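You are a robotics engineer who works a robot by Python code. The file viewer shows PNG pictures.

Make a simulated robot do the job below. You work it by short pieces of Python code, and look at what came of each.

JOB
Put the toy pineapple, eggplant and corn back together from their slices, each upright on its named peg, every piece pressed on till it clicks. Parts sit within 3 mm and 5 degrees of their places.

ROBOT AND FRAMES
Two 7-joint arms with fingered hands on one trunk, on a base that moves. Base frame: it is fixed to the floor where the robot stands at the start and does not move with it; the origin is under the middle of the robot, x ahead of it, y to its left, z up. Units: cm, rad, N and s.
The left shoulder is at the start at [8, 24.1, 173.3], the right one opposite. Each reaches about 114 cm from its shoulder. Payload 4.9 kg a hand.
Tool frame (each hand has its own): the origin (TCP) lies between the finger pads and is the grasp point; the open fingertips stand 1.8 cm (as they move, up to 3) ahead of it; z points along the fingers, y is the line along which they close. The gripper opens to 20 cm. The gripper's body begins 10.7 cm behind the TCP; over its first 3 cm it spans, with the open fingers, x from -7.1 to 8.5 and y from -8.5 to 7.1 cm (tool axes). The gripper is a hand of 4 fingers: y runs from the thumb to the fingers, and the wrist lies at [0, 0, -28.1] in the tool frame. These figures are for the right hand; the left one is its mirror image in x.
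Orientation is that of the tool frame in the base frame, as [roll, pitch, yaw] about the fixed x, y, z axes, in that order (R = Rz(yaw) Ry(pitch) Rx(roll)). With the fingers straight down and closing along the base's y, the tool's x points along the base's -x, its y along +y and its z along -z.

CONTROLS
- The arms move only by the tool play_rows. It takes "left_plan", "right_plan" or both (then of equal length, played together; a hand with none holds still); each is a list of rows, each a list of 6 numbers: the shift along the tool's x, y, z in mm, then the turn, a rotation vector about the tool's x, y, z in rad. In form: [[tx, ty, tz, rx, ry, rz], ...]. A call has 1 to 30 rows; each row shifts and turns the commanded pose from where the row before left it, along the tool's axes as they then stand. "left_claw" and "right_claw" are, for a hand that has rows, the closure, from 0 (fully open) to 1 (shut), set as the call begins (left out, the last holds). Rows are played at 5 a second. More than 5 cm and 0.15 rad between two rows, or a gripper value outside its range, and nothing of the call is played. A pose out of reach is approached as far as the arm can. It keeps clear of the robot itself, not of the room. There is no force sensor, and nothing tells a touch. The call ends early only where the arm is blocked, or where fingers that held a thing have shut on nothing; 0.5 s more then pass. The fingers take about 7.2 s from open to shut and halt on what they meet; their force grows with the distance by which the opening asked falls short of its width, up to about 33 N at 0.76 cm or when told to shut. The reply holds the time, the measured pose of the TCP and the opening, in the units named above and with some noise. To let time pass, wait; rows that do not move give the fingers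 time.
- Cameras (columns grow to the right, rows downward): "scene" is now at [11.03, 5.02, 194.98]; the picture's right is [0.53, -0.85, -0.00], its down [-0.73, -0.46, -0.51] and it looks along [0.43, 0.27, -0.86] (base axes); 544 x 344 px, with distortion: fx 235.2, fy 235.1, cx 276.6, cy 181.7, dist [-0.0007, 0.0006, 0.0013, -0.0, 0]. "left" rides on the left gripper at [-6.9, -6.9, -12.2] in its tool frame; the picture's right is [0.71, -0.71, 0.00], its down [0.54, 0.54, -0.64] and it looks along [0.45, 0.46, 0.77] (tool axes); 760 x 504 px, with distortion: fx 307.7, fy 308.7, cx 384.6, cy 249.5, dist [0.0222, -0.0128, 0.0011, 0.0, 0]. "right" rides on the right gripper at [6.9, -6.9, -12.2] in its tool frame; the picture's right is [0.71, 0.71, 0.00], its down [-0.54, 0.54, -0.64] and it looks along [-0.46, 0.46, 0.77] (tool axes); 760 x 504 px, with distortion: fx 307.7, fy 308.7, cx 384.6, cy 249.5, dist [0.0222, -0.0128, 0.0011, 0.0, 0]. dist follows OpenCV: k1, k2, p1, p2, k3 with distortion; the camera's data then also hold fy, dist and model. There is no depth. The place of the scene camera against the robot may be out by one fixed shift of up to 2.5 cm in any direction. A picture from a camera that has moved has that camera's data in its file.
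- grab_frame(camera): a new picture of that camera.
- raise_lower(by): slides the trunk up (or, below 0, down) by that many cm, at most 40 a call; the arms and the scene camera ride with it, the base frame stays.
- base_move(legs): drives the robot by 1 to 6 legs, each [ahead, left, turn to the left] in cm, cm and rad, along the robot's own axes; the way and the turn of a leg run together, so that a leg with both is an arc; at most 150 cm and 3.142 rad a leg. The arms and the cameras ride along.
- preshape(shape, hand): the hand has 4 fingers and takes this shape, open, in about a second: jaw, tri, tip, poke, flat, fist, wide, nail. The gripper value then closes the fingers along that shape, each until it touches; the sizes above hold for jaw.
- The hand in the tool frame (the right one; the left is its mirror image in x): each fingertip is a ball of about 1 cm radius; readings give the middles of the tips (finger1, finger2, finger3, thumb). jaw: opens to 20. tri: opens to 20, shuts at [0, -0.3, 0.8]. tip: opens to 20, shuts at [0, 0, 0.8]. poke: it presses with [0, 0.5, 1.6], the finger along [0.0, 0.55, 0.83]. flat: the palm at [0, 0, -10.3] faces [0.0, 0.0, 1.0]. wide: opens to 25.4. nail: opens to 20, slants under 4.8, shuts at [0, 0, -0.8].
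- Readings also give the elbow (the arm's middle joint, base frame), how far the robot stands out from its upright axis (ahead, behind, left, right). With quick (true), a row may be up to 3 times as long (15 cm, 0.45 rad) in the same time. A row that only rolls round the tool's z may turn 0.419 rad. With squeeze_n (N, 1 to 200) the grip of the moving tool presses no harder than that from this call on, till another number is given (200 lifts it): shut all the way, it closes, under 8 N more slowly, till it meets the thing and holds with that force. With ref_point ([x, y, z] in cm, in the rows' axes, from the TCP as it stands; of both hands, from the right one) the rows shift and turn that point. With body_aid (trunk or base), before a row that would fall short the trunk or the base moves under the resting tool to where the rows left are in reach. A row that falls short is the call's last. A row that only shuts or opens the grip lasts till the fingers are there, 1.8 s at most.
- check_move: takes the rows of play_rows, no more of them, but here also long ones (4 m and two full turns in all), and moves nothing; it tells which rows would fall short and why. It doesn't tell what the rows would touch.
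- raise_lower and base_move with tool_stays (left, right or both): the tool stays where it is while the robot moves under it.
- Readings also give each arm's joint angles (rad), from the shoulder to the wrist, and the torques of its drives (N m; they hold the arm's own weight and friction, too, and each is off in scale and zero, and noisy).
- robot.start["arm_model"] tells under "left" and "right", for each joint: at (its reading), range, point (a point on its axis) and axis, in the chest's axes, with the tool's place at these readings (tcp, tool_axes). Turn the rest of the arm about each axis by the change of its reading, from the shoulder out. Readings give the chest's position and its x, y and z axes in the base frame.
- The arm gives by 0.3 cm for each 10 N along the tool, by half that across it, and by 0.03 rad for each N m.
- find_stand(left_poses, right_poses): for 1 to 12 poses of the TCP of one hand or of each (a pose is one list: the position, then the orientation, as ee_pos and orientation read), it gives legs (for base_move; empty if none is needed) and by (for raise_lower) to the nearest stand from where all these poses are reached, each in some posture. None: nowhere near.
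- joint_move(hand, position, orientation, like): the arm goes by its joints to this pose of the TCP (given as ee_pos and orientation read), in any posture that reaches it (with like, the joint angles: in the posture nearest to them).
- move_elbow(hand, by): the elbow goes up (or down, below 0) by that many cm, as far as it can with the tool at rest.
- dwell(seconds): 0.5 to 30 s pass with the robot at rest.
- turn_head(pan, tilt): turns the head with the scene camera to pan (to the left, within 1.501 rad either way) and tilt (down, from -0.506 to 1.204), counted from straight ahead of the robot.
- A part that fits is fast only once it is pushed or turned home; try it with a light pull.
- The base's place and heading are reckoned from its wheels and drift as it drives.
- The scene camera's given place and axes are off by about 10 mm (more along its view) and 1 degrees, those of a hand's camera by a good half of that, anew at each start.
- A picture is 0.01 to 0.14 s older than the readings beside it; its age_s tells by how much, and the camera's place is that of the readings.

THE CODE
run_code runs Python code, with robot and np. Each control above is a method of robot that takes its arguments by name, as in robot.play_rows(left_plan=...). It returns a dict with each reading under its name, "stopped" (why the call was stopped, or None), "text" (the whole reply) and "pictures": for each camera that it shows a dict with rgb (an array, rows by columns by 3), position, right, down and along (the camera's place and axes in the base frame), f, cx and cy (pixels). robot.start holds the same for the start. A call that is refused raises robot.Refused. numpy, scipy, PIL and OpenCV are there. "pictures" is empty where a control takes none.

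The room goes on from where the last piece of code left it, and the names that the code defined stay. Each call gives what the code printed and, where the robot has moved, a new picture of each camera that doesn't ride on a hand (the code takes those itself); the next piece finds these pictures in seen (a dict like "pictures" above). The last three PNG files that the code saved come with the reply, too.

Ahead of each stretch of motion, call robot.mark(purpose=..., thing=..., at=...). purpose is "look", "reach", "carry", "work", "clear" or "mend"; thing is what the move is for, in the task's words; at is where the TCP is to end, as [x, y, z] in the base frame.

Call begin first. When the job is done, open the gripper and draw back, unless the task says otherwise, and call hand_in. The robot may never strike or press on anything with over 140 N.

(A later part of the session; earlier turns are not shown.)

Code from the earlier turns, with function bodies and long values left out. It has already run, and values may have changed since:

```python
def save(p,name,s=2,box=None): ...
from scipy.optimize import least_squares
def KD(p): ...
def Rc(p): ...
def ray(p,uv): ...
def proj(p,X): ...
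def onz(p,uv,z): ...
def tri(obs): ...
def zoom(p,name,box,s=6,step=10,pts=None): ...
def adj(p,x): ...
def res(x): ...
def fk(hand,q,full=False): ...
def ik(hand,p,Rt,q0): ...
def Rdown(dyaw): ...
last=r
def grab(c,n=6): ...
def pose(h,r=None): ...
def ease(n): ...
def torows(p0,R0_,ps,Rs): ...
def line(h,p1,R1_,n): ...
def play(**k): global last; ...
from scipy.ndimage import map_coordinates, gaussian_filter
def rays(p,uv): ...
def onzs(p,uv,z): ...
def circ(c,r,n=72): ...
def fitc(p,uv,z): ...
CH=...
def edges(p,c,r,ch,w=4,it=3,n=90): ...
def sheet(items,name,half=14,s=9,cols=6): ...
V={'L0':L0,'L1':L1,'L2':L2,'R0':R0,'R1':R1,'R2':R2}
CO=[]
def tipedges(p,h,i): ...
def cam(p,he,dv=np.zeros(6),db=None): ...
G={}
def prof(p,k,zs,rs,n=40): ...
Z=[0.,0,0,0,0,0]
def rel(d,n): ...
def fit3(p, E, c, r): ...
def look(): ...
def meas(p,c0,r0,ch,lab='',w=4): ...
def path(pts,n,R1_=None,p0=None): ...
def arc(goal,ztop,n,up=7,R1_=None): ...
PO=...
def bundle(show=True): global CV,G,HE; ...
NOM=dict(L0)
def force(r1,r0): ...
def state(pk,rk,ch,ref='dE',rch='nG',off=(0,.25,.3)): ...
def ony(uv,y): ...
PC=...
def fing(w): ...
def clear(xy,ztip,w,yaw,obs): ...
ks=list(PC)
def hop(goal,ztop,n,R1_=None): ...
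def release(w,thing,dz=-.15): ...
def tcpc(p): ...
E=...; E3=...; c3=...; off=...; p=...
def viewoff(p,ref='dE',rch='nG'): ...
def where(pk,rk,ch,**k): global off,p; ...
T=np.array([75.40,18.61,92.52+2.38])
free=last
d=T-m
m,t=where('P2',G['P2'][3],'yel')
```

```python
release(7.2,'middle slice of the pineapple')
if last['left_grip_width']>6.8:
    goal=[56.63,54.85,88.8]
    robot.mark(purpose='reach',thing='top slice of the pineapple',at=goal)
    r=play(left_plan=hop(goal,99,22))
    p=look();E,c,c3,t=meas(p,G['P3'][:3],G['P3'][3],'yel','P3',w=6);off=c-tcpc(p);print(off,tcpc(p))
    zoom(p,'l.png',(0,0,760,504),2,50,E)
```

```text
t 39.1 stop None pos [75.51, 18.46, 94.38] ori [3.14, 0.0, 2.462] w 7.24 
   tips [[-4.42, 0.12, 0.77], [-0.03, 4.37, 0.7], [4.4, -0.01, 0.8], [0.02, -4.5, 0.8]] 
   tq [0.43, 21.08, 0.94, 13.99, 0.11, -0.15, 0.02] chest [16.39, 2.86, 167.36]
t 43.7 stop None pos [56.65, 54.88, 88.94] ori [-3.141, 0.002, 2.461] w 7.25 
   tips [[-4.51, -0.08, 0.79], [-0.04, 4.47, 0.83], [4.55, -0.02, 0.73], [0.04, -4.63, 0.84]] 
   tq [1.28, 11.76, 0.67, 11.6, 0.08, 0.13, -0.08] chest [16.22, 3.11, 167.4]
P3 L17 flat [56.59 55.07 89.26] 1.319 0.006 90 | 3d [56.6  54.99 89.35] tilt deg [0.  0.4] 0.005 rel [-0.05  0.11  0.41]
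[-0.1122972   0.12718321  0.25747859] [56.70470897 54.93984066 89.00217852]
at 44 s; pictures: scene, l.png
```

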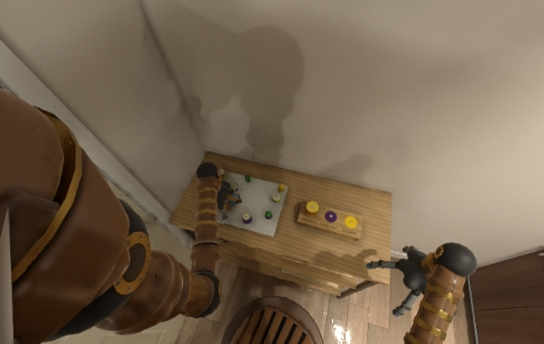

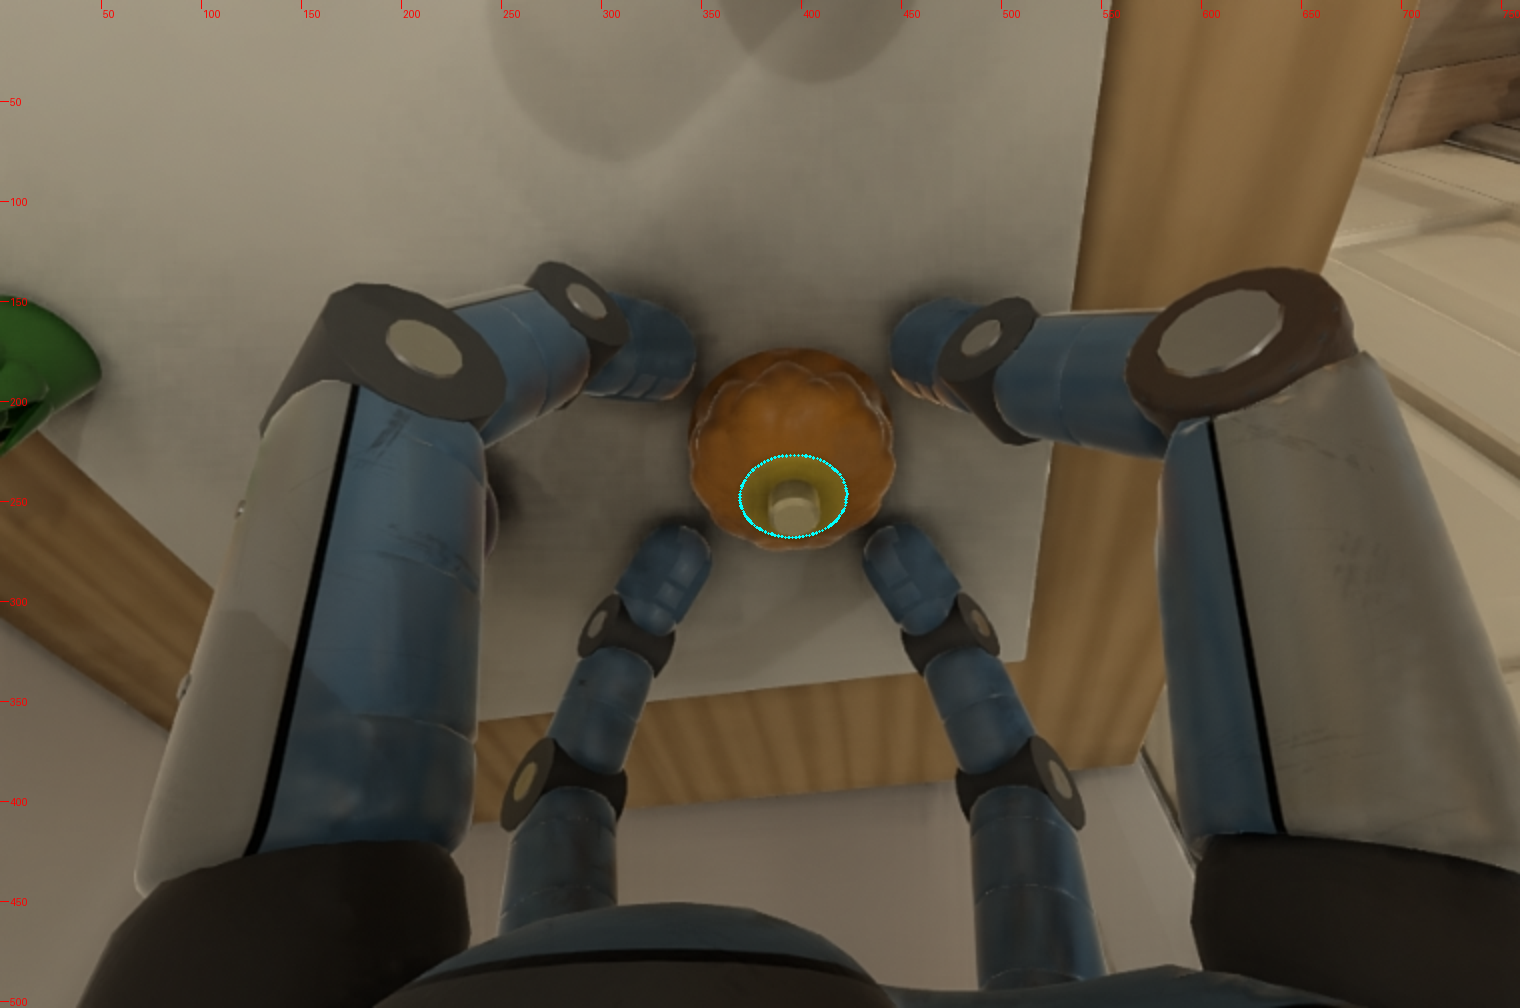

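```python
CO.append((p['name'],'P3',E));PO.append((p['name'],'matFL',(512.3,329.3)))
free=last
r=play(left_plan=rel([-.1,-.06,-.2],1)+[Z]*5,left_claw=1);print(force(last,free).round(1))
p=look();E,c,c3,t=meas(p,c3,G['P3'][3],'yel','P3',w=6);off=c3-tcpc(p);print('in hand',off)
zoom(p,'l.png',(270,140,510,330),5,20,E)
sheet([('m',V[PO[-1][0]],PO[-1][2])],'p.png',12,10)
bundle()
```

```text
t 45.4 stop None pos [56.74, 54.85, 88.76] ori [-3.139, 0.002, 2.461] w 5.02 
   tips [[-3.2, -0.06, 0.72], [-0.14, 3.33, 0.7], [3.4, -0.02, 0.73], [-0.04, -3.27, 0.69]] 
   tq [0.68, 11.5, 1.27, 10.54, -0.29, 0.38, -0.06] chest [16.2, 3.07, 167.38]
[-0.2 -1.3  2.8]
P3 L18 flat [56.51 55.03 89.35] 1.298 0.007 89 | 3d [56.5  55.11 89.26] tilt deg [-0.1  0.3] 0.006 rel [-0.24  0.26  0.5 ]
in hand [-0.06126171  0.29745354  0.46326841]
cost 82.0 {'L1C2': 7.5, 'R2dC': 4.4, 'R1C1': 6.0, 'L3E1': 4.7, 'L5E1': 5.2, 'L5C1': 8.5, 'L11C2': 18.2, 'R1matFR': 4.0, 'L5pP3': 10.5, 'L1t1': 4.2}
HE [-0.477  0.005  0.251  0.004  0.     0.004 -0.285  0.535 -0.245  0.005 -0.001  0.004 -0.142 -0.024  0.002  0.011  0.003  0.01 ] 
sd [0.036 0.074 0.121 0.001 0.002 0.002 0.149 0.151 0.148 0.002 0.003 0.002 0.1   0.125 0.002 0.033 0.059 0.096]
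L0 [-0.012 -0.004  0.005  0.     0.    -0.   ]
L1 [ 0.005  0.018  0.094  0.     0.    -0.001]
L2 [ 0.061 -0.084  0.004 -0.    -0.     0.   ]
R0 [ 0.002  0.002  0.001  0.    -0.     0.   ]
R1 [ 0.015  0.003  0.055  0.     0.    -0.   ]
R2 [-0.003 -0.008 -0.036 -0.     0.    -0.   ]
L3 [-0.027  0.02  -0.023  0.001 -0.     0.001]
L5 [-0.074  0.049  0.011 -0.002  0.001  0.001]
L6 [ 0.031  0.024 -0.019  0.    -0.    -0.   ]
L11 [-0.005 -0.007 -0.051  0.001 -0.     0.   ]
L13 [-0.017  0.014  0.017  0.     0.     0.   ]
L17 [ 0.022 -0.035 -0.045 -0.    -0.    -0.   ]
C1 [73.404 36.002 90.146  1.858] [0.045 0.072 0.131 0.006]
C2 [70.638 67.27  90.191  1.71 ] [0.063 0.098 0.137 0.012]
E1 [66.882 57.033 90.106  2.326] [0.052 0.081 0.133 0.008]
E2 [57.782 42.217 90.304  1.722] [0.075 0.075 0.163 0.011]
P1 [67.294 46.239 89.294  2.609] [0.047 0.074 0.134 0.01 ]
P2 [76.215 44.962 89.3    2.605] [0.047 0.077 0.133 0.008]
P3 [56.635 54.933 89.331  1.307] [0.059 0.082 0.143 0.009]
dC [79.99   1.198 90.179  2.61 ] [0.076 0.091 0.144 0.132]
dE [77.693  9.886 90.184  2.797] [0.058 0.078 0.144 0.012]
dP [75.382 18.576 90.182  2.804] [0.051 0.077 0.14  0.014]
bBL [78.004 24.302 90.185] [0.092 0.11  0.145]
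bFL [67.902 21.531 90.178] [0.079 0.106 0.145]
matBL [72.392 71.535 86.839] [0.086 0.128 0.148]
matBR [83.004 35.055 86.838] [0.074 0.116 0.147]
matFL [46.614 63.939 86.841] [0.087 0.107 0.145]
matFR [57.226 27.478 86.837] [0.071 0.097 0.146]
pE2 [57.778 42.206 91.006] [0.074 0.075 0.163]
pP [75.383 18.572 90.863] [0.053 0.079 0.149]
pP3 [56.629 54.918 89.924] [0.06  0.083 0.145]
tabFL [37.572 72.786 85.859] [0.141 0.147 0.179]
tabFR [ 65.46  -22.741  85.86 ] [0.138 0.119 0.179]
at 45 s; pictures: scene, l.png, p.png
```

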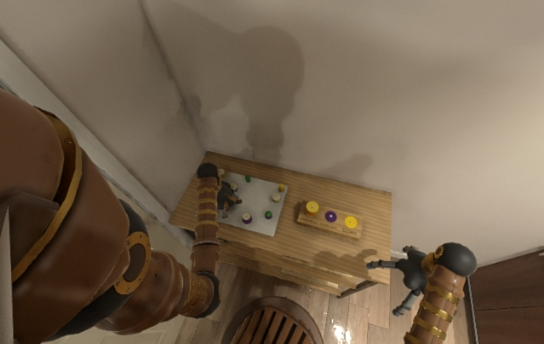

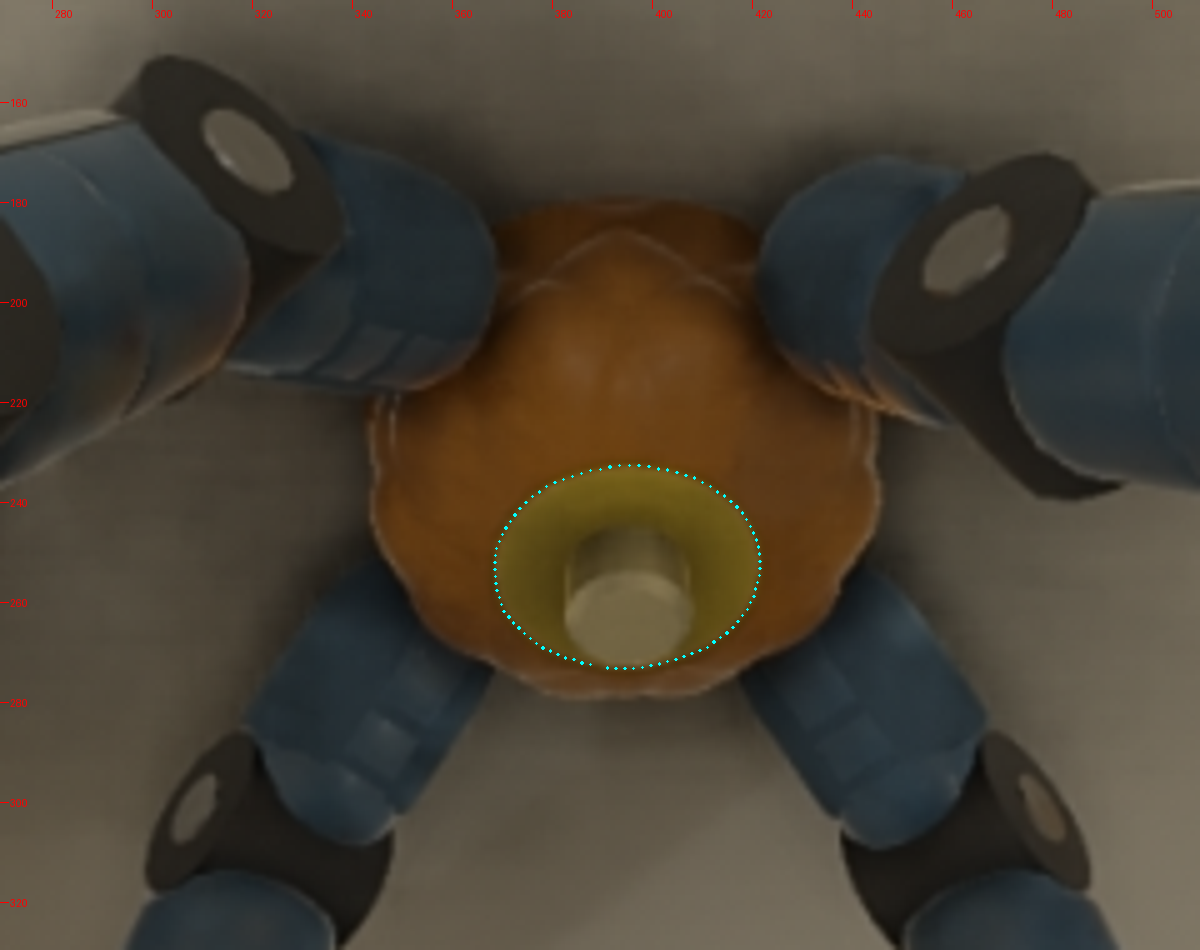

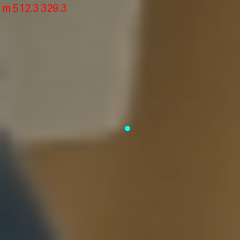

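```python
AX={'P':G['dP'][:2].copy(),'E':G['dE'][:2].copy(),'C':G['dC'][:2].copy()}
goal=[75.41,18.42,103.3]
robot.mark(purpose='carry',thing='top slice of the pineapple',at=goal)
uv0=proj(p,c3)[0]
r=play(left_plan=rel([0,0,2],3))
p=look();E,c,c3,t=meas(p,tcpc(p)+off,G['P3'][3],'yel','P3',w=7);off=c3-tcpc(p);uv1=proj(p,c3)[0];print('in hand',off,uv0,uv1)
if last['left_grip_width']>4.7 and uv1[1]>uv0[1]-2.5 and np.abs(t).max()<.04:
    r=play(left_plan=arc(goal,goal[2]+.3,18))
    p=look();E,c,c3,t=meas(p,tcpc(p)+off,G['P3'][3],'yel','P3',w=7);off=c3-tcpc(p);print('in hand',off,proj(p,c3)[0])
    E2,c,d3,t=meas(p,[*AX['P'],94.98],G['P2'][3],'yel','P2',w=5);print('d',d3-c3,viewoff(p))
    E=np.vstack([E,E2])
zoom(p,'l.png',(200,0,580,330),3.5,50,E)
```

```text
t 47.1 stop None pos [56.57, 54.81, 90.58] ori [3.14, 0.0, 2.461] w 5.05 
   tips [[-3.25, 0.05, 0.74], [-0.12, 3.43, 0.7], [3.4, -0.02, 0.73], [-0.04, -3.27, 0.69]] 
   tq [0.38, 13.63, -0.14, 14.66, -0.03, -0.23, -0.08] chest [16.24, 3.15, 167.38]
P3 L19 flat [56.61 55.1  90.98] 1.311 0.006 88 | 3d [56.61 55.07 91.02] tilt deg [0.1 0. ] 0.006 rel [0.04 0.26 0.44]
in hand [-0.04205326  0.2766581   0.49986874] [394.90229917 254.02376596] [394.54832731 254.22872552]
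t 51.9 stop None pos [75.37, 18.28, 103.17] ori [3.139, -0.003, 2.461] w 5.05 
   tips [[-3.17, -0.03, 0.74], [0.02, 3.38, 0.71], [3.4, -0.02, 0.73], [-0.04, -3.27, 0.69]] 
   tq [0.9, 22.0, 0.59, 13.67, 0.15, -0.08, 0.09] chest [16.37, 2.9, 167.24]
P3 L20 flat [ 75.25  18.63 103.75] 1.307 0.005 89 | 3d [ 75.25  18.62 103.75] tilt deg [0.1 0.1] 0.005 rel [-0.12  0.34  0.58]
in hand [-0.06069412  0.28782023  0.50206954] [394.89960928 254.45171763]
P2 L20 flat [75.41 18.44 94.98] 2.596 0.006 52 | 3d [75.41 18.46 94.92] tilt deg [-0.4  0.8] 0.005 rel [ 0.04  0.18 -8.25]
dE L20 flat [77.73  9.76 90.18] 2.795 0.004 49 | 3d [77.74  9.75 90.18] tilt deg [ 1.  -1.7] 0.004 rel [  2.37  -8.53 -12.99]
d [ 0.15926387 -0.16086945 -8.82825445] [ 0.04234023 -0.12448172 -0.08790335]
at 52 s; pictures: scene, l.png
```

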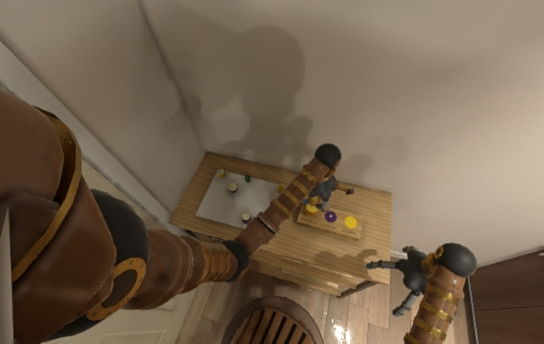

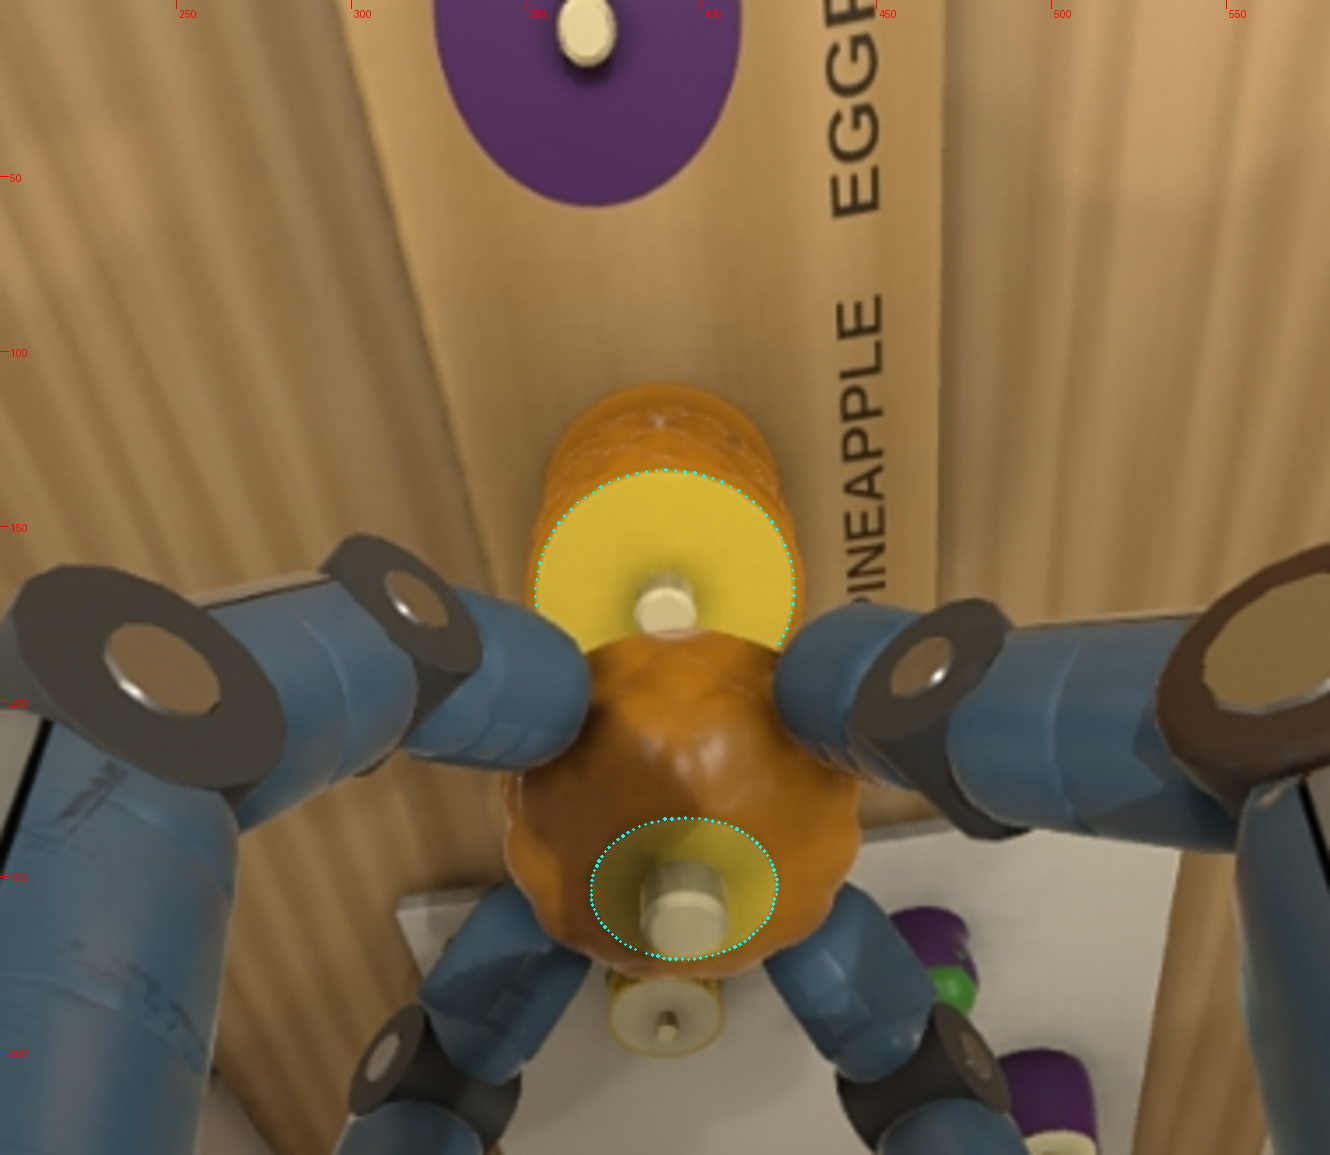

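```python
def seat(pk,rk,ch,T,d0,thing,over=.75,**k):
    global free
    P_=pose('left')[0]
    robot.mark(purpose='carry',thing=thing,at=[float(a) for a in P_+d0])
    play(left_plan=rel(d0,5));free=last
    m,t=where(pk,rk,ch,**k);d=T-m;print('to go',d)
    if np.hypot(*d[:2])<.25 and -1.8<d[2]<-.8 and np.abs(t).max()<.035:
        robot.mark(purpose='work',thing=thing,at=[float(a) for a in pose('left')[0]+d])
        play(left_plan=rel([d[0],d[1],-.2],1)+rel([0,0,d[2]+.2-over],5))
        m,t=where(pk,rk,ch,**k);print('left',T-m)
        if np.linalg.norm(T-m)<.2:
            play(left_plan=rel([0,0,over+.3],3));m2,t=where(pk,rk,ch,**k);print('pull moved',m2-m)
    zoom(p,'l.png',(200,0,580,330),3.5,50)
seat('P3',1.302,'yel',np.array([*AX['P'],90.18+7.2]),np.array([.15,-.12,-5.25]),'top slice of the pineapple')
```

```text
t 53.3 stop None pos [75.56, 18.15, 98.0] ori [3.141, -0.003, 2.461] w 5.05 
   tips [[-3.17, -0.03, 0.74], [0.02, 3.38, 0.71], [3.4, -0.02, 0.73], [-0.04, -3.27, 0.69]] 
   tq [0.65, 20.52, 1.24, 14.14, 0.06, 0.08, -0.1] chest [16.37, 2.9, 167.24]
P3 L21 flat [75.4  18.58 98.48] 1.309 0.005 90 | 3d [75.41 18.54 98.53] tilt deg [ 0.1 -0.1] 0.005 rel [-0.15  0.39  0.53]
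dE L21 flat [77.74  9.87 90.18] 2.801 0.005 51 | 3d [77.74  9.83 90.2 ] tilt deg [ 0.  -5.8] 0.004 rel [ 2.18 -8.32 -7.8 ]
  piece in model frame [75.356 18.555 98.551] in hand [-0.05  0.25  0.55] F [-0. -0. -0.]
to go [ 0.02674225  0.0217332  -1.17134667]
t 54.9 stop None pos [75.58, 18.18, 96.86] ori [3.141, -0.003, 2.461] w 5.08 
   tips [[-3.17, -0.03, 0.74], [0.01, 3.28, 0.68], [3.4, -0.02, 0.73], [-0.04, -3.27, 0.69]] 
   tq [0.95, 16.29, 1.21, 7.37, -0.31, 1.39, -0.01] chest [16.11, 3.06, 167.29]
P3 L22 flat [75.34 18.55 97.35] 1.31 0.006 90 | 3d [75.35 18.5  97.41] tilt deg [ 0.1 -0.1] 0.005 rel [-0.23  0.32  0.55]
dE L22 flat [77.65  9.81 90.18] 2.8 0.004 51 | 3d [77.65  9.79 90.2 ] tilt deg [ 0.  -1.6] 0.004 rel [ 2.07 -8.39 -6.66]
  piece in model frame [75.395 18.573 97.44 ] in hand [-0.08  0.25  0.61] F [-5.2 -0.2 17.2]
left [-0.01232552  0.00303021 -0.05951447]
t 56.0 stop None pos [75.67, 18.26, 96.97] ori [3.14, -0.002, 2.461] w 5.13 
   tips [[-3.07, -0.05, 0.68], [0.01, 3.28, 0.68], [3.4, -0.02, 0.73], [0.02, -3.19, 0.52]] 
   tq [0.84, 24.56, 1.12, 16.31, -0.08, -0.07, -0.15] chest [16.42, 3.0, 167.21]
P3 L23 flat [75.5  18.52 97.56] 1.295 0.006 89 | 3d [75.5  18.56 97.51] tilt deg [0.  0.1] 0.006 rel [-0.17  0.3   0.54]
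dE L23 flat [77.8   9.87 90.18] 2.812 0.004 51 | 3d [77.81  9.83 90.33] tilt deg [ 2.5 -2.7] 0.004 rel [ 2.14 -8.43 -6.64]
  piece in model frame [75.39  18.58  97.456] in hand [-0.07  0.24  0.56] F [ 0.2 -0.5 -7.1]
pull moved [-0.00490276  0.00646715  0.01677087]
at 56 s; pictures: scene, l.png
```

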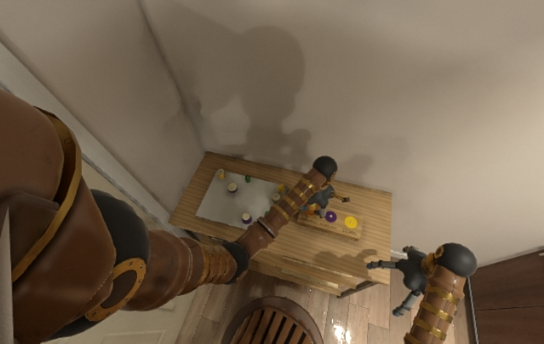

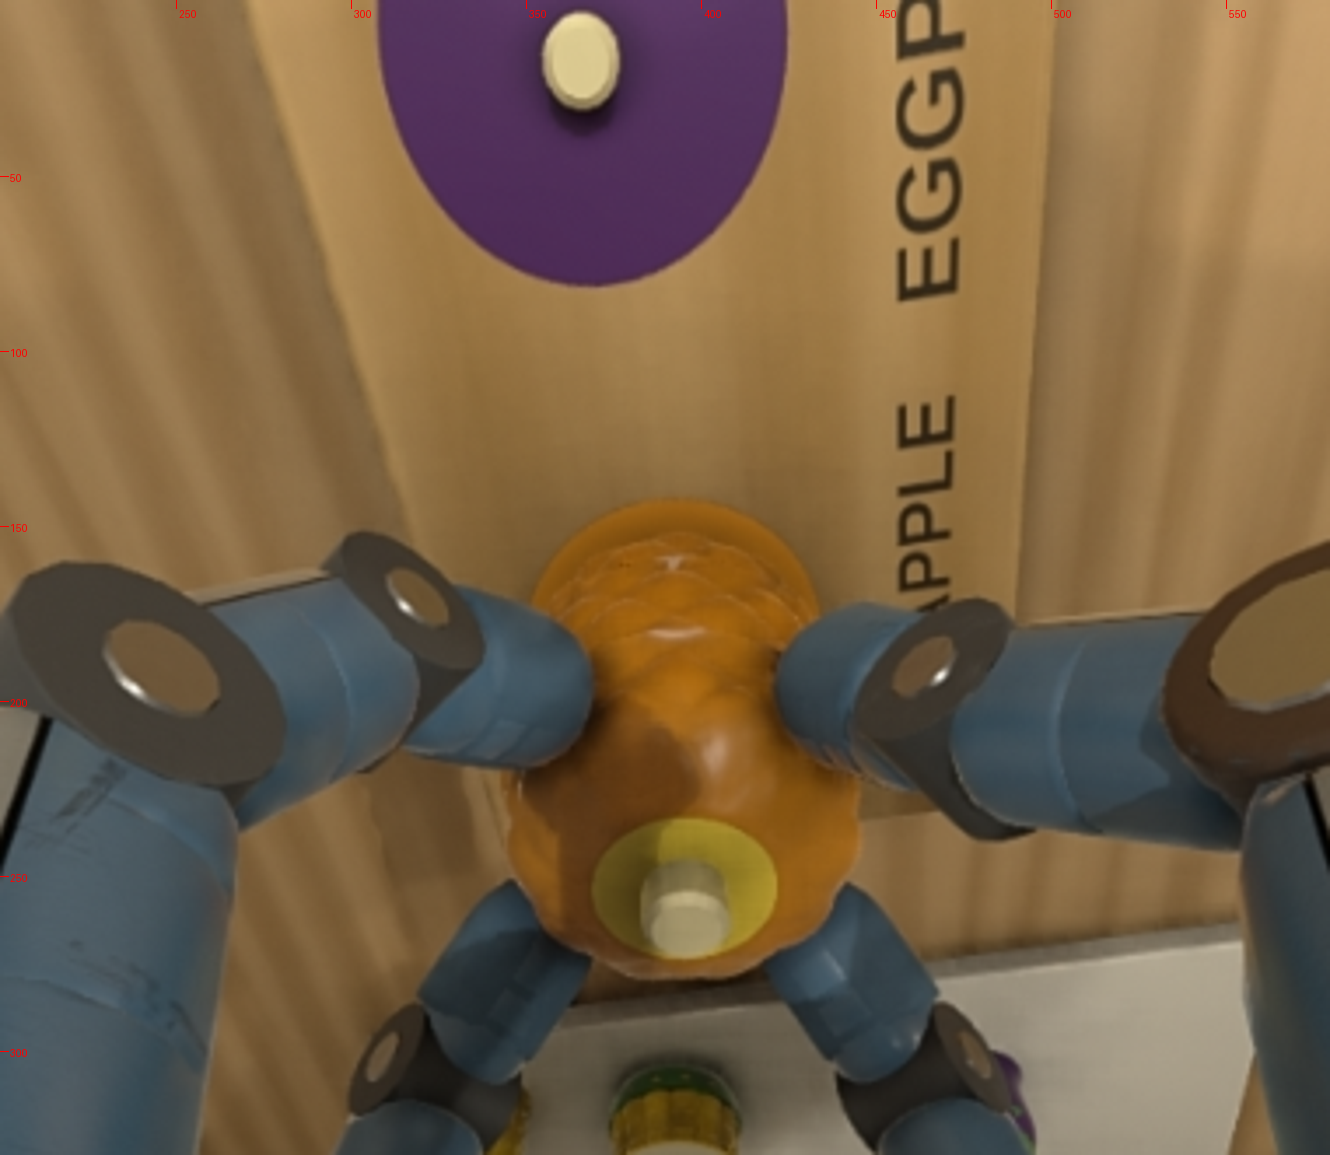

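```python
ZM=86.86
CH['grn']=lambda I:-I[...,0]
def arcedges(p,c,r,ch,half=70,w=4,n=60,it=3,fixr=False):
    F=gaussian_filter(CH[ch](p['rgb'].astype(float)),.6);c=np.array(c,float)
    for k in range(it):
        d=p['position']-c;a=np.arctan2(d[1],d[0])+np.radians(np.linspace(-half,half,n))
        U=proj(p,c+r*np.c_[np.cos(a),np.sin(a),0*a]);T=np.gradient(U,axis=0);N=np.c_[T[:,1],-T[:,0]];N/=np.linalg.norm(N,axis=1)[:,None]
        N*=np.sign(((U-proj(p,c)[0])*N).sum(1))[:,None]
        t=np.arange(-w,w+.01,.1);Q=U[:,None]+N[:,None]*t[None,:,None]
        Vv=map_coordinates(F,[Q[...,1],Q[...,0]],order=3,mode='nearest');Gd=-np.gradient(Vv,axis=1);j=Gd.argmax(1);g=Gd.max(1)
        E=Q[np.arange(n),j];E=E[(j>2)&(j<len(t)-3)&(g>.5*np.median(g))&(E[:,0]>1)]
        for _ in range(2):
            X=onzs(p,E,c[2])[:,:2]
            s=least_squares(lambda x:np.linalg.norm(X-x[:2],axis=1)-(r if fixr else x[2]),[*c[:2],r],loss='soft_l1',f_scale=.02)
            E=E[np.abs(s.fun)<max(.02,3.7*np.median(np.abs(s.fun)))]
        c[:2]=s.x[:2];r=s.x[2];w=max(1.5,w*.6)
    return E,c,r,s.fun.std()
it=[]
for v in('L11','L17'):
    E,c,rr,sd=arcedges(CV[v],[75.2,54.1,ZM],1.38,'grn');print(v,c,rr,sd);it.append((v,CV[v],proj(CV[v],c+[0,0,2])[0],E))
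G['P4']=np.r_[75.2,54.1,ZM]
it.append(('prof',CV['L11'],it[0][2],prof(CV['L11'],'P4',ZM+np.array([0,1,2,3,4.2]),[1.38,1.35,1.25,1.0,.3],24)))
sheet(it,'c.png',42,6)
PC['P4']=(75.2,54.1,1.6,91.3)
print([(y,*clear(PC['P4'][:2],88.2,4.8,y,{j:PC[j] for j in ks[3:]})) for y in(-55,-50,-45,-39,-29)])
```

```text
L11 [75.15576683 53.98351237 86.86      ] 1.2683507801710479 0.013388437043135843
L17 [75.3302901  53.96939356 86.86      ] 1.3084035546724166 0.004415549261875403
[(-55, 1.6, 'E1'), (-50, 1.1, 'E1'), (-45, 0.7, 'E1'), (-39, 0.3, 'E1'), (-29, -0.3, 'E1')]
at 56 s; pictures: c.png
```

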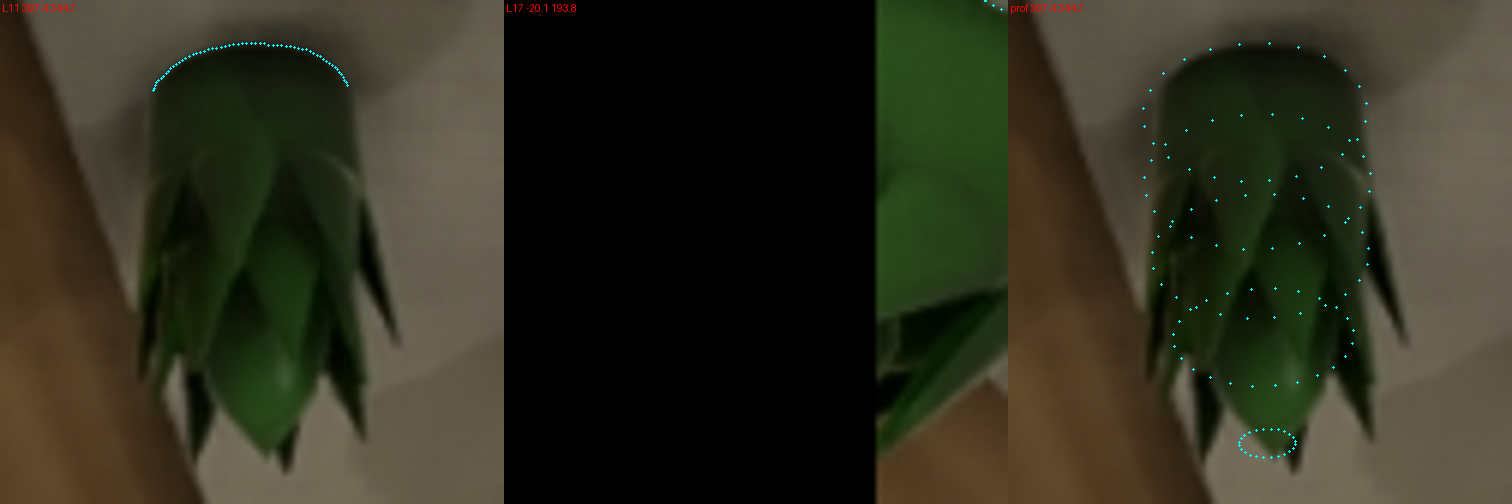

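```python
release(7.0,'top slice of the pineapple')
if last['left_grip_width']>6.6:
    goal=[75.2,53.9,88.85]
    robot.mark(purpose='reach',thing='crown of the pineapple',at=goal)
    rows=hop(goal,101,21,Rdown(-50))
    play(left_plan=rows[:3])
    r=play(left_plan=rows[3:],left_claw=1-4.8/20)
    p=look();E,c,rr,sd=arcedges(p,[75.2,54.0,ZM],1.29,'grn');print(c,rr,sd,tcpc(p))
    meas(p,G['C2'][:3],G['C2'][3],'b','C2')
    zoom(p,'l.png',(0,0,760,504),2,50,E)
    zoom(p,'l2.png',(320,160,470,310),7,10,np.vstack([E,proj(p,c+np.outer(np.arange(0,4.6,.5),[0,0,1]))]))
```

```text
t 57.1 stop None pos [75.52, 18.28, 96.92] ori [3.141, 0.0, 2.461] w 7.04 
   tips [[-4.3, -0.13, 0.67], [0.0, 4.39, 0.83], [4.38, 0.02, 0.67], [0.07, -4.26, 0.7]] 
   tq [0.91, 21.25, 0.36, 14.02, 0.04, -0.01, 0.01] chest [16.38, 3.04, 167.31]
t 58.2 stop None pos [75.62, 18.21, 99.69] ori [3.139, 0.0, 2.453] w 6.9 
   tips [[-4.42, -0.07, 0.8], [0.0, 4.39, 0.83], [4.55, -0.01, 0.82], [-0.02, -4.52, 0.82]] 
   tq [0.1, 21.88, 1.21, 14.61, 0.14, -0.07, -0.13] chest [16.37, 3.04, 167.3]
t 62.8 stop None pos [75.26, 53.9, 89.02] ori [3.141, 0.0, 2.268] w 4.78 
   tips [[-3.42, 0.04, 0.78], [0.0, 3.33, 0.74], [3.37, -0.03, 0.73], [0.02, -3.37, 0.82]] 
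   tq [-0.3, 25.39, -0.66, 13.91, 0.02, -0.13, 0.01] chest [16.39, 3.15, 167.25]
[75.15929146 53.90489841 86.86      ] 1.2824316037477141 0.0067524835123960025 [75.25336954 53.85569167 88.91888135]
C2 L24 flat [70.54 67.11 90.19] 1.778 0.036 42 | 3d [70.76 65.78 90.83] tilt deg [1.2 0.5] 0.034 rel [-4.5  11.88  1.81]
at 63 s; pictures: scene, l.png, l2.png
```

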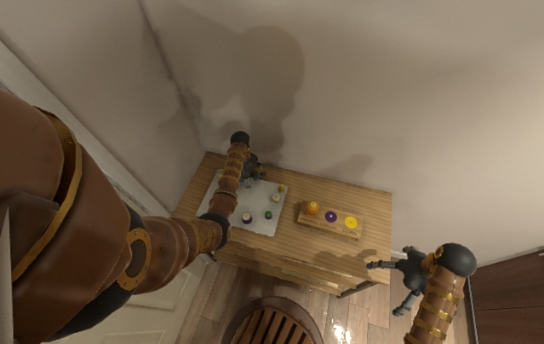

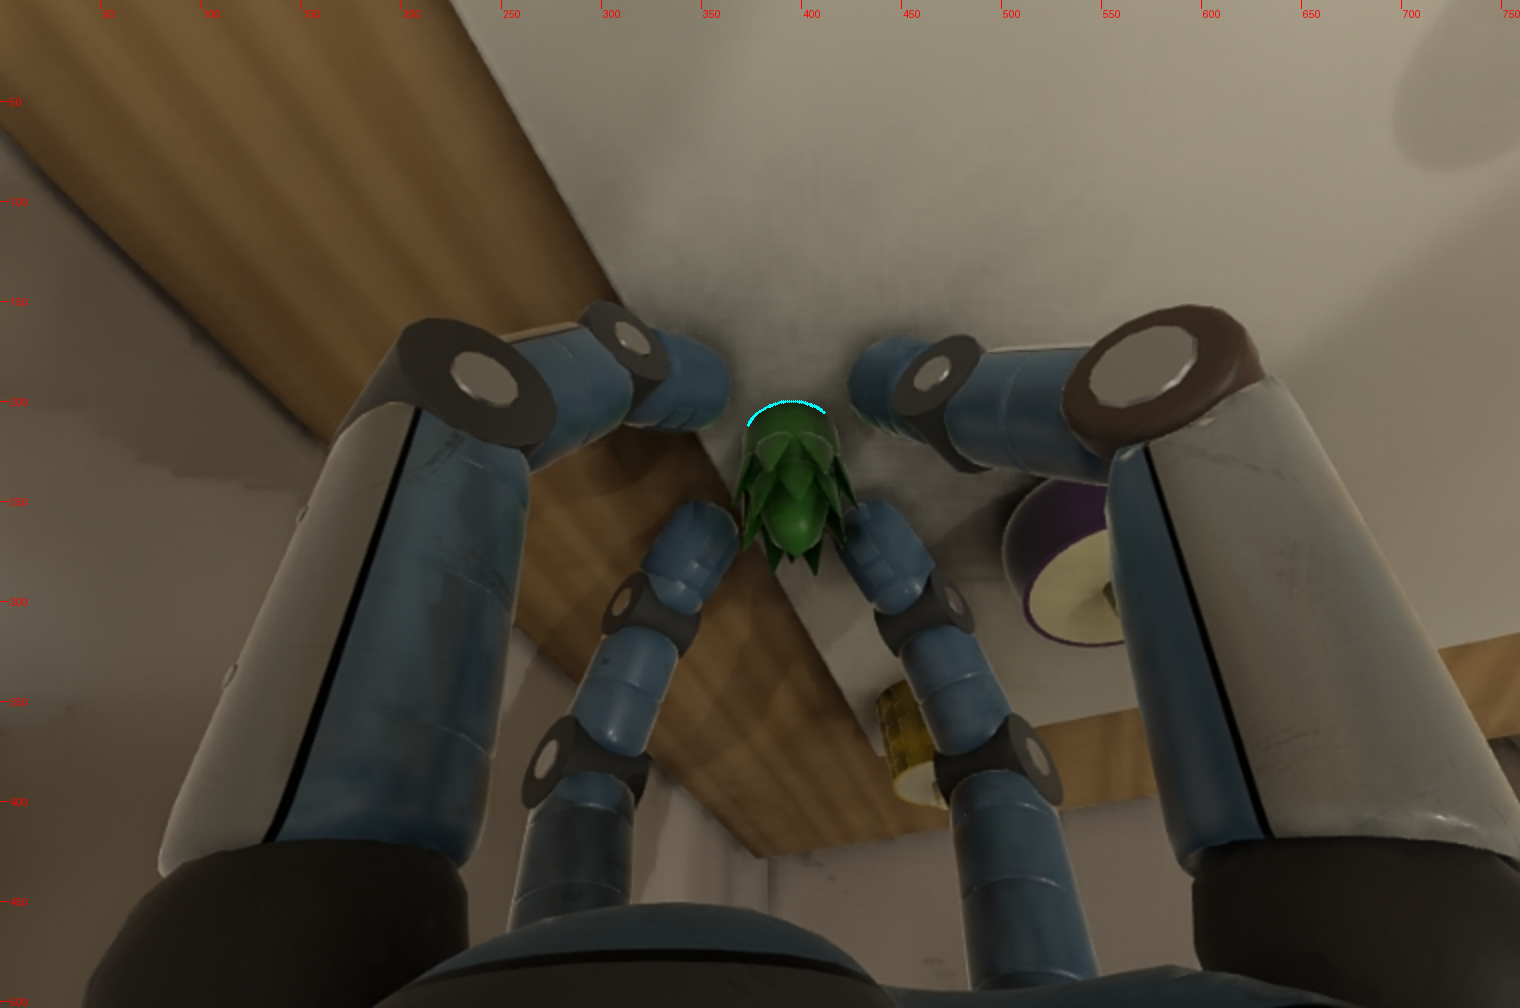

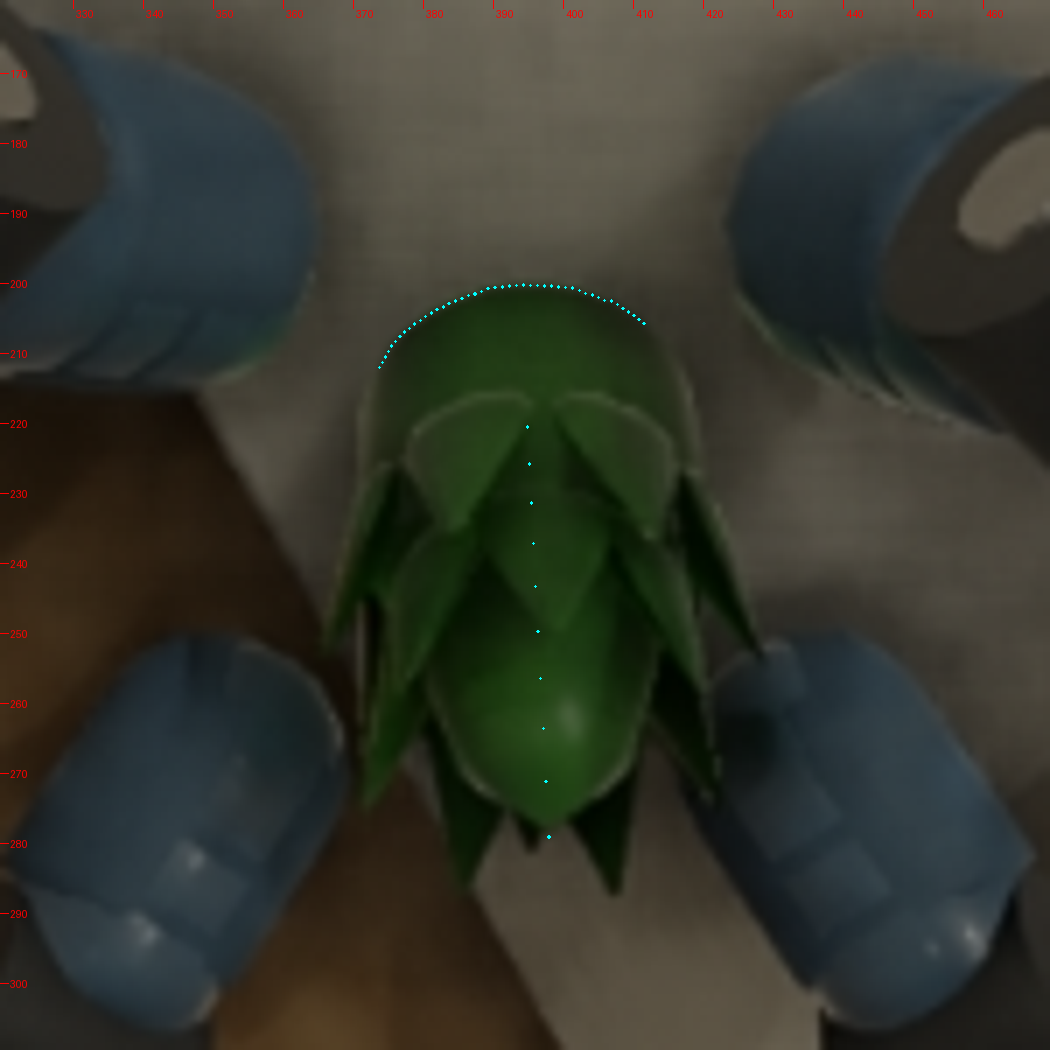

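```python
pc0=p;cb0=c.copy()
r=play(left_plan=rel([-.08,-.08,-.1],1)+[Z]*5,left_claw=1)
p=look();E,c,rr,sd=arcedges(p,tcpc(p)+[0,.15,-1.96],1.285,'grn',half=22,fixr=True,w=7);print(c,rr,sd,tcpc(p),c-tcpc(p))
zoom(p,'l2.png',(320,160,470,310),7,10,np.vstack([E,proj(p,c+np.outer(np.arange(0,4.6,.5),[0,0,1]))]))
```

```text
t 64.5 stop None pos [75.31, 53.74, 88.84] ori [3.141, -0.002, 2.268] w 2.29 
   tips [[-1.85, 0.1, 0.68], [-0.06, 2.1, 0.49], [1.77, 0.11, 0.67], [0.02, -1.63, 0.6]] 
   tq [0.6, 25.44, 0.17, 13.0, 0.09, -0.08, 0.08] chest [16.4, 3.15, 167.25]
[75.61128374 54.15199097 86.8980306 ] 1.285 0.005563591928628659 [75.34195167 53.81377629 88.8580306 ] [ 0.26933206  0.33821467 -1.96      ]
at 64 s; pictures: scene, l2.png
```

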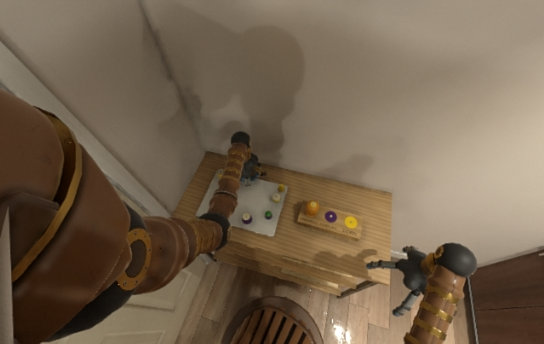

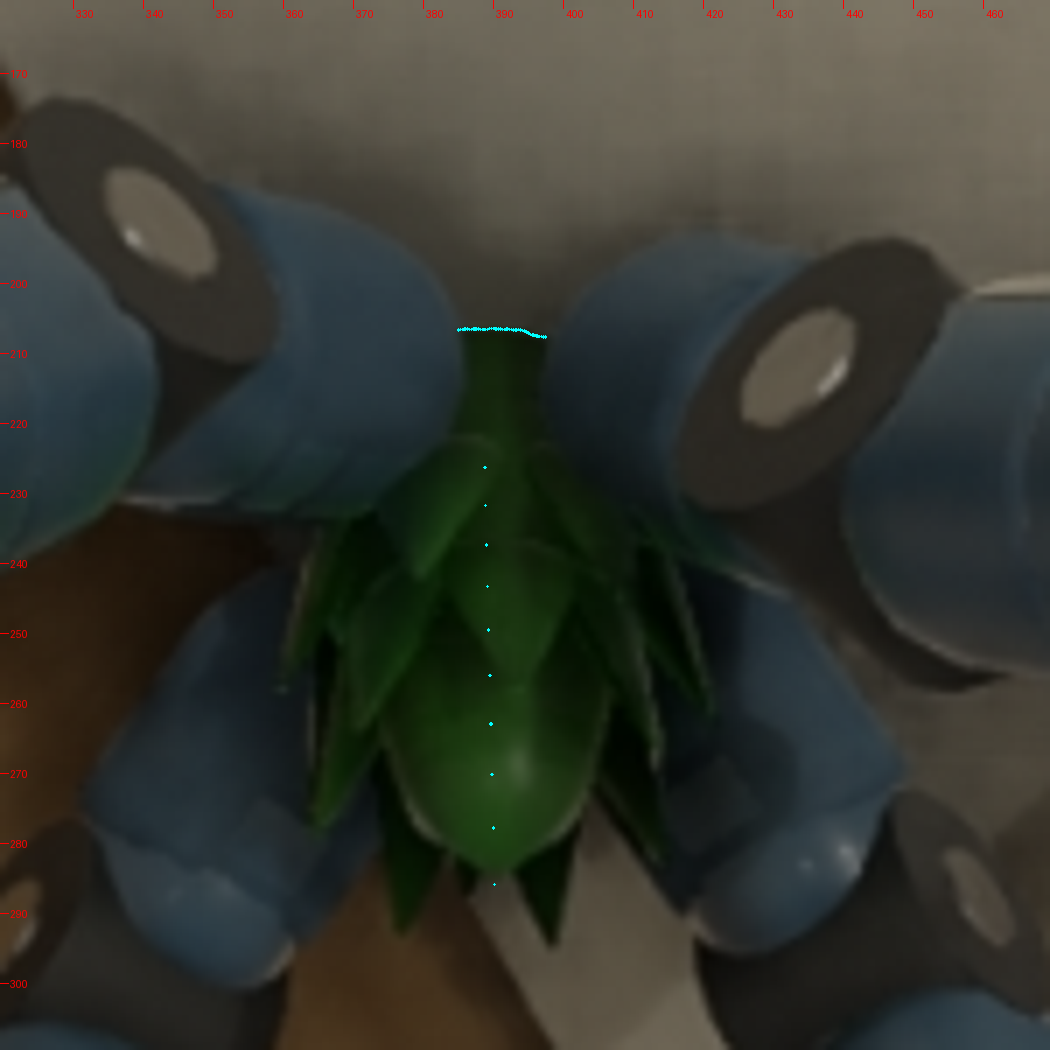

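```python
pc1=p;offb=np.array([.26,.26,-1.87])
goal=[float(a) for a in np.array([*AX['P'],97.42+6.5])-offb]
robot.mark(purpose='carry',thing='crown of the pineapple',at=goal)
r=play(left_plan=arc(goal,goal[2]+.3,18))
p=look();E,c,rr,sd=arcedges(p,tcpc(p)+offb,1.285,'grn',half=18,fixr=True,w=7);print(c,rr,sd,tcpc(p),c-tcpc(p))
E2,c2,d3,t=meas(p,[*AX['P'],97.42],1.303,'yel','P3',w=5);print(viewoff(p))
zoom(p,'l2.png',(320,130,470,310),7,10,np.vstack([E,E2,proj(p,c+np.outer(np.arange(0,4.6,.5),[0,0,1]))]))
```

```text
t 69.1 stop None pos [74.95, 18.35, 105.75] ori [3.138, 0.0, 2.267] w 2.34 
   tips [[-1.88, -0.01, 0.71], [-0.01, 2.03, 0.48], [1.85, -0.01, 0.76], [-0.01, -1.68, 0.58]] 
   tq [0.05, 21.05, 0.78, 13.59, 0.12, -0.1, -0.14] chest [16.31, 3.1, 167.32]
[ 75.20528165  18.78245339 104.0479952 ] 1.285 0.007023929740270663 [ 74.9949639   18.52367008 105.9179952 ] [ 0.21031775  0.2587833  -1.87      ]
P3 L26 flat [75.56 18.69 97.42] 1.315 0.006 90 | 3d [75.55 18.6  97.62] tilt deg [-0.1  0.1] 0.006 rel [ 0.6   0.25 -8.13]
dE L26 flat [77.86  9.94 90.18] 2.806 0.006 52 | 3d [77.85  9.94 90.2 ] tilt deg [-1.4 -1.9] 0.006 rel [  2.9   -8.41 -15.55]
[0.16769578 0.0557051  0.01732036]
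at 69 s; pictures: scene, l2.png
```

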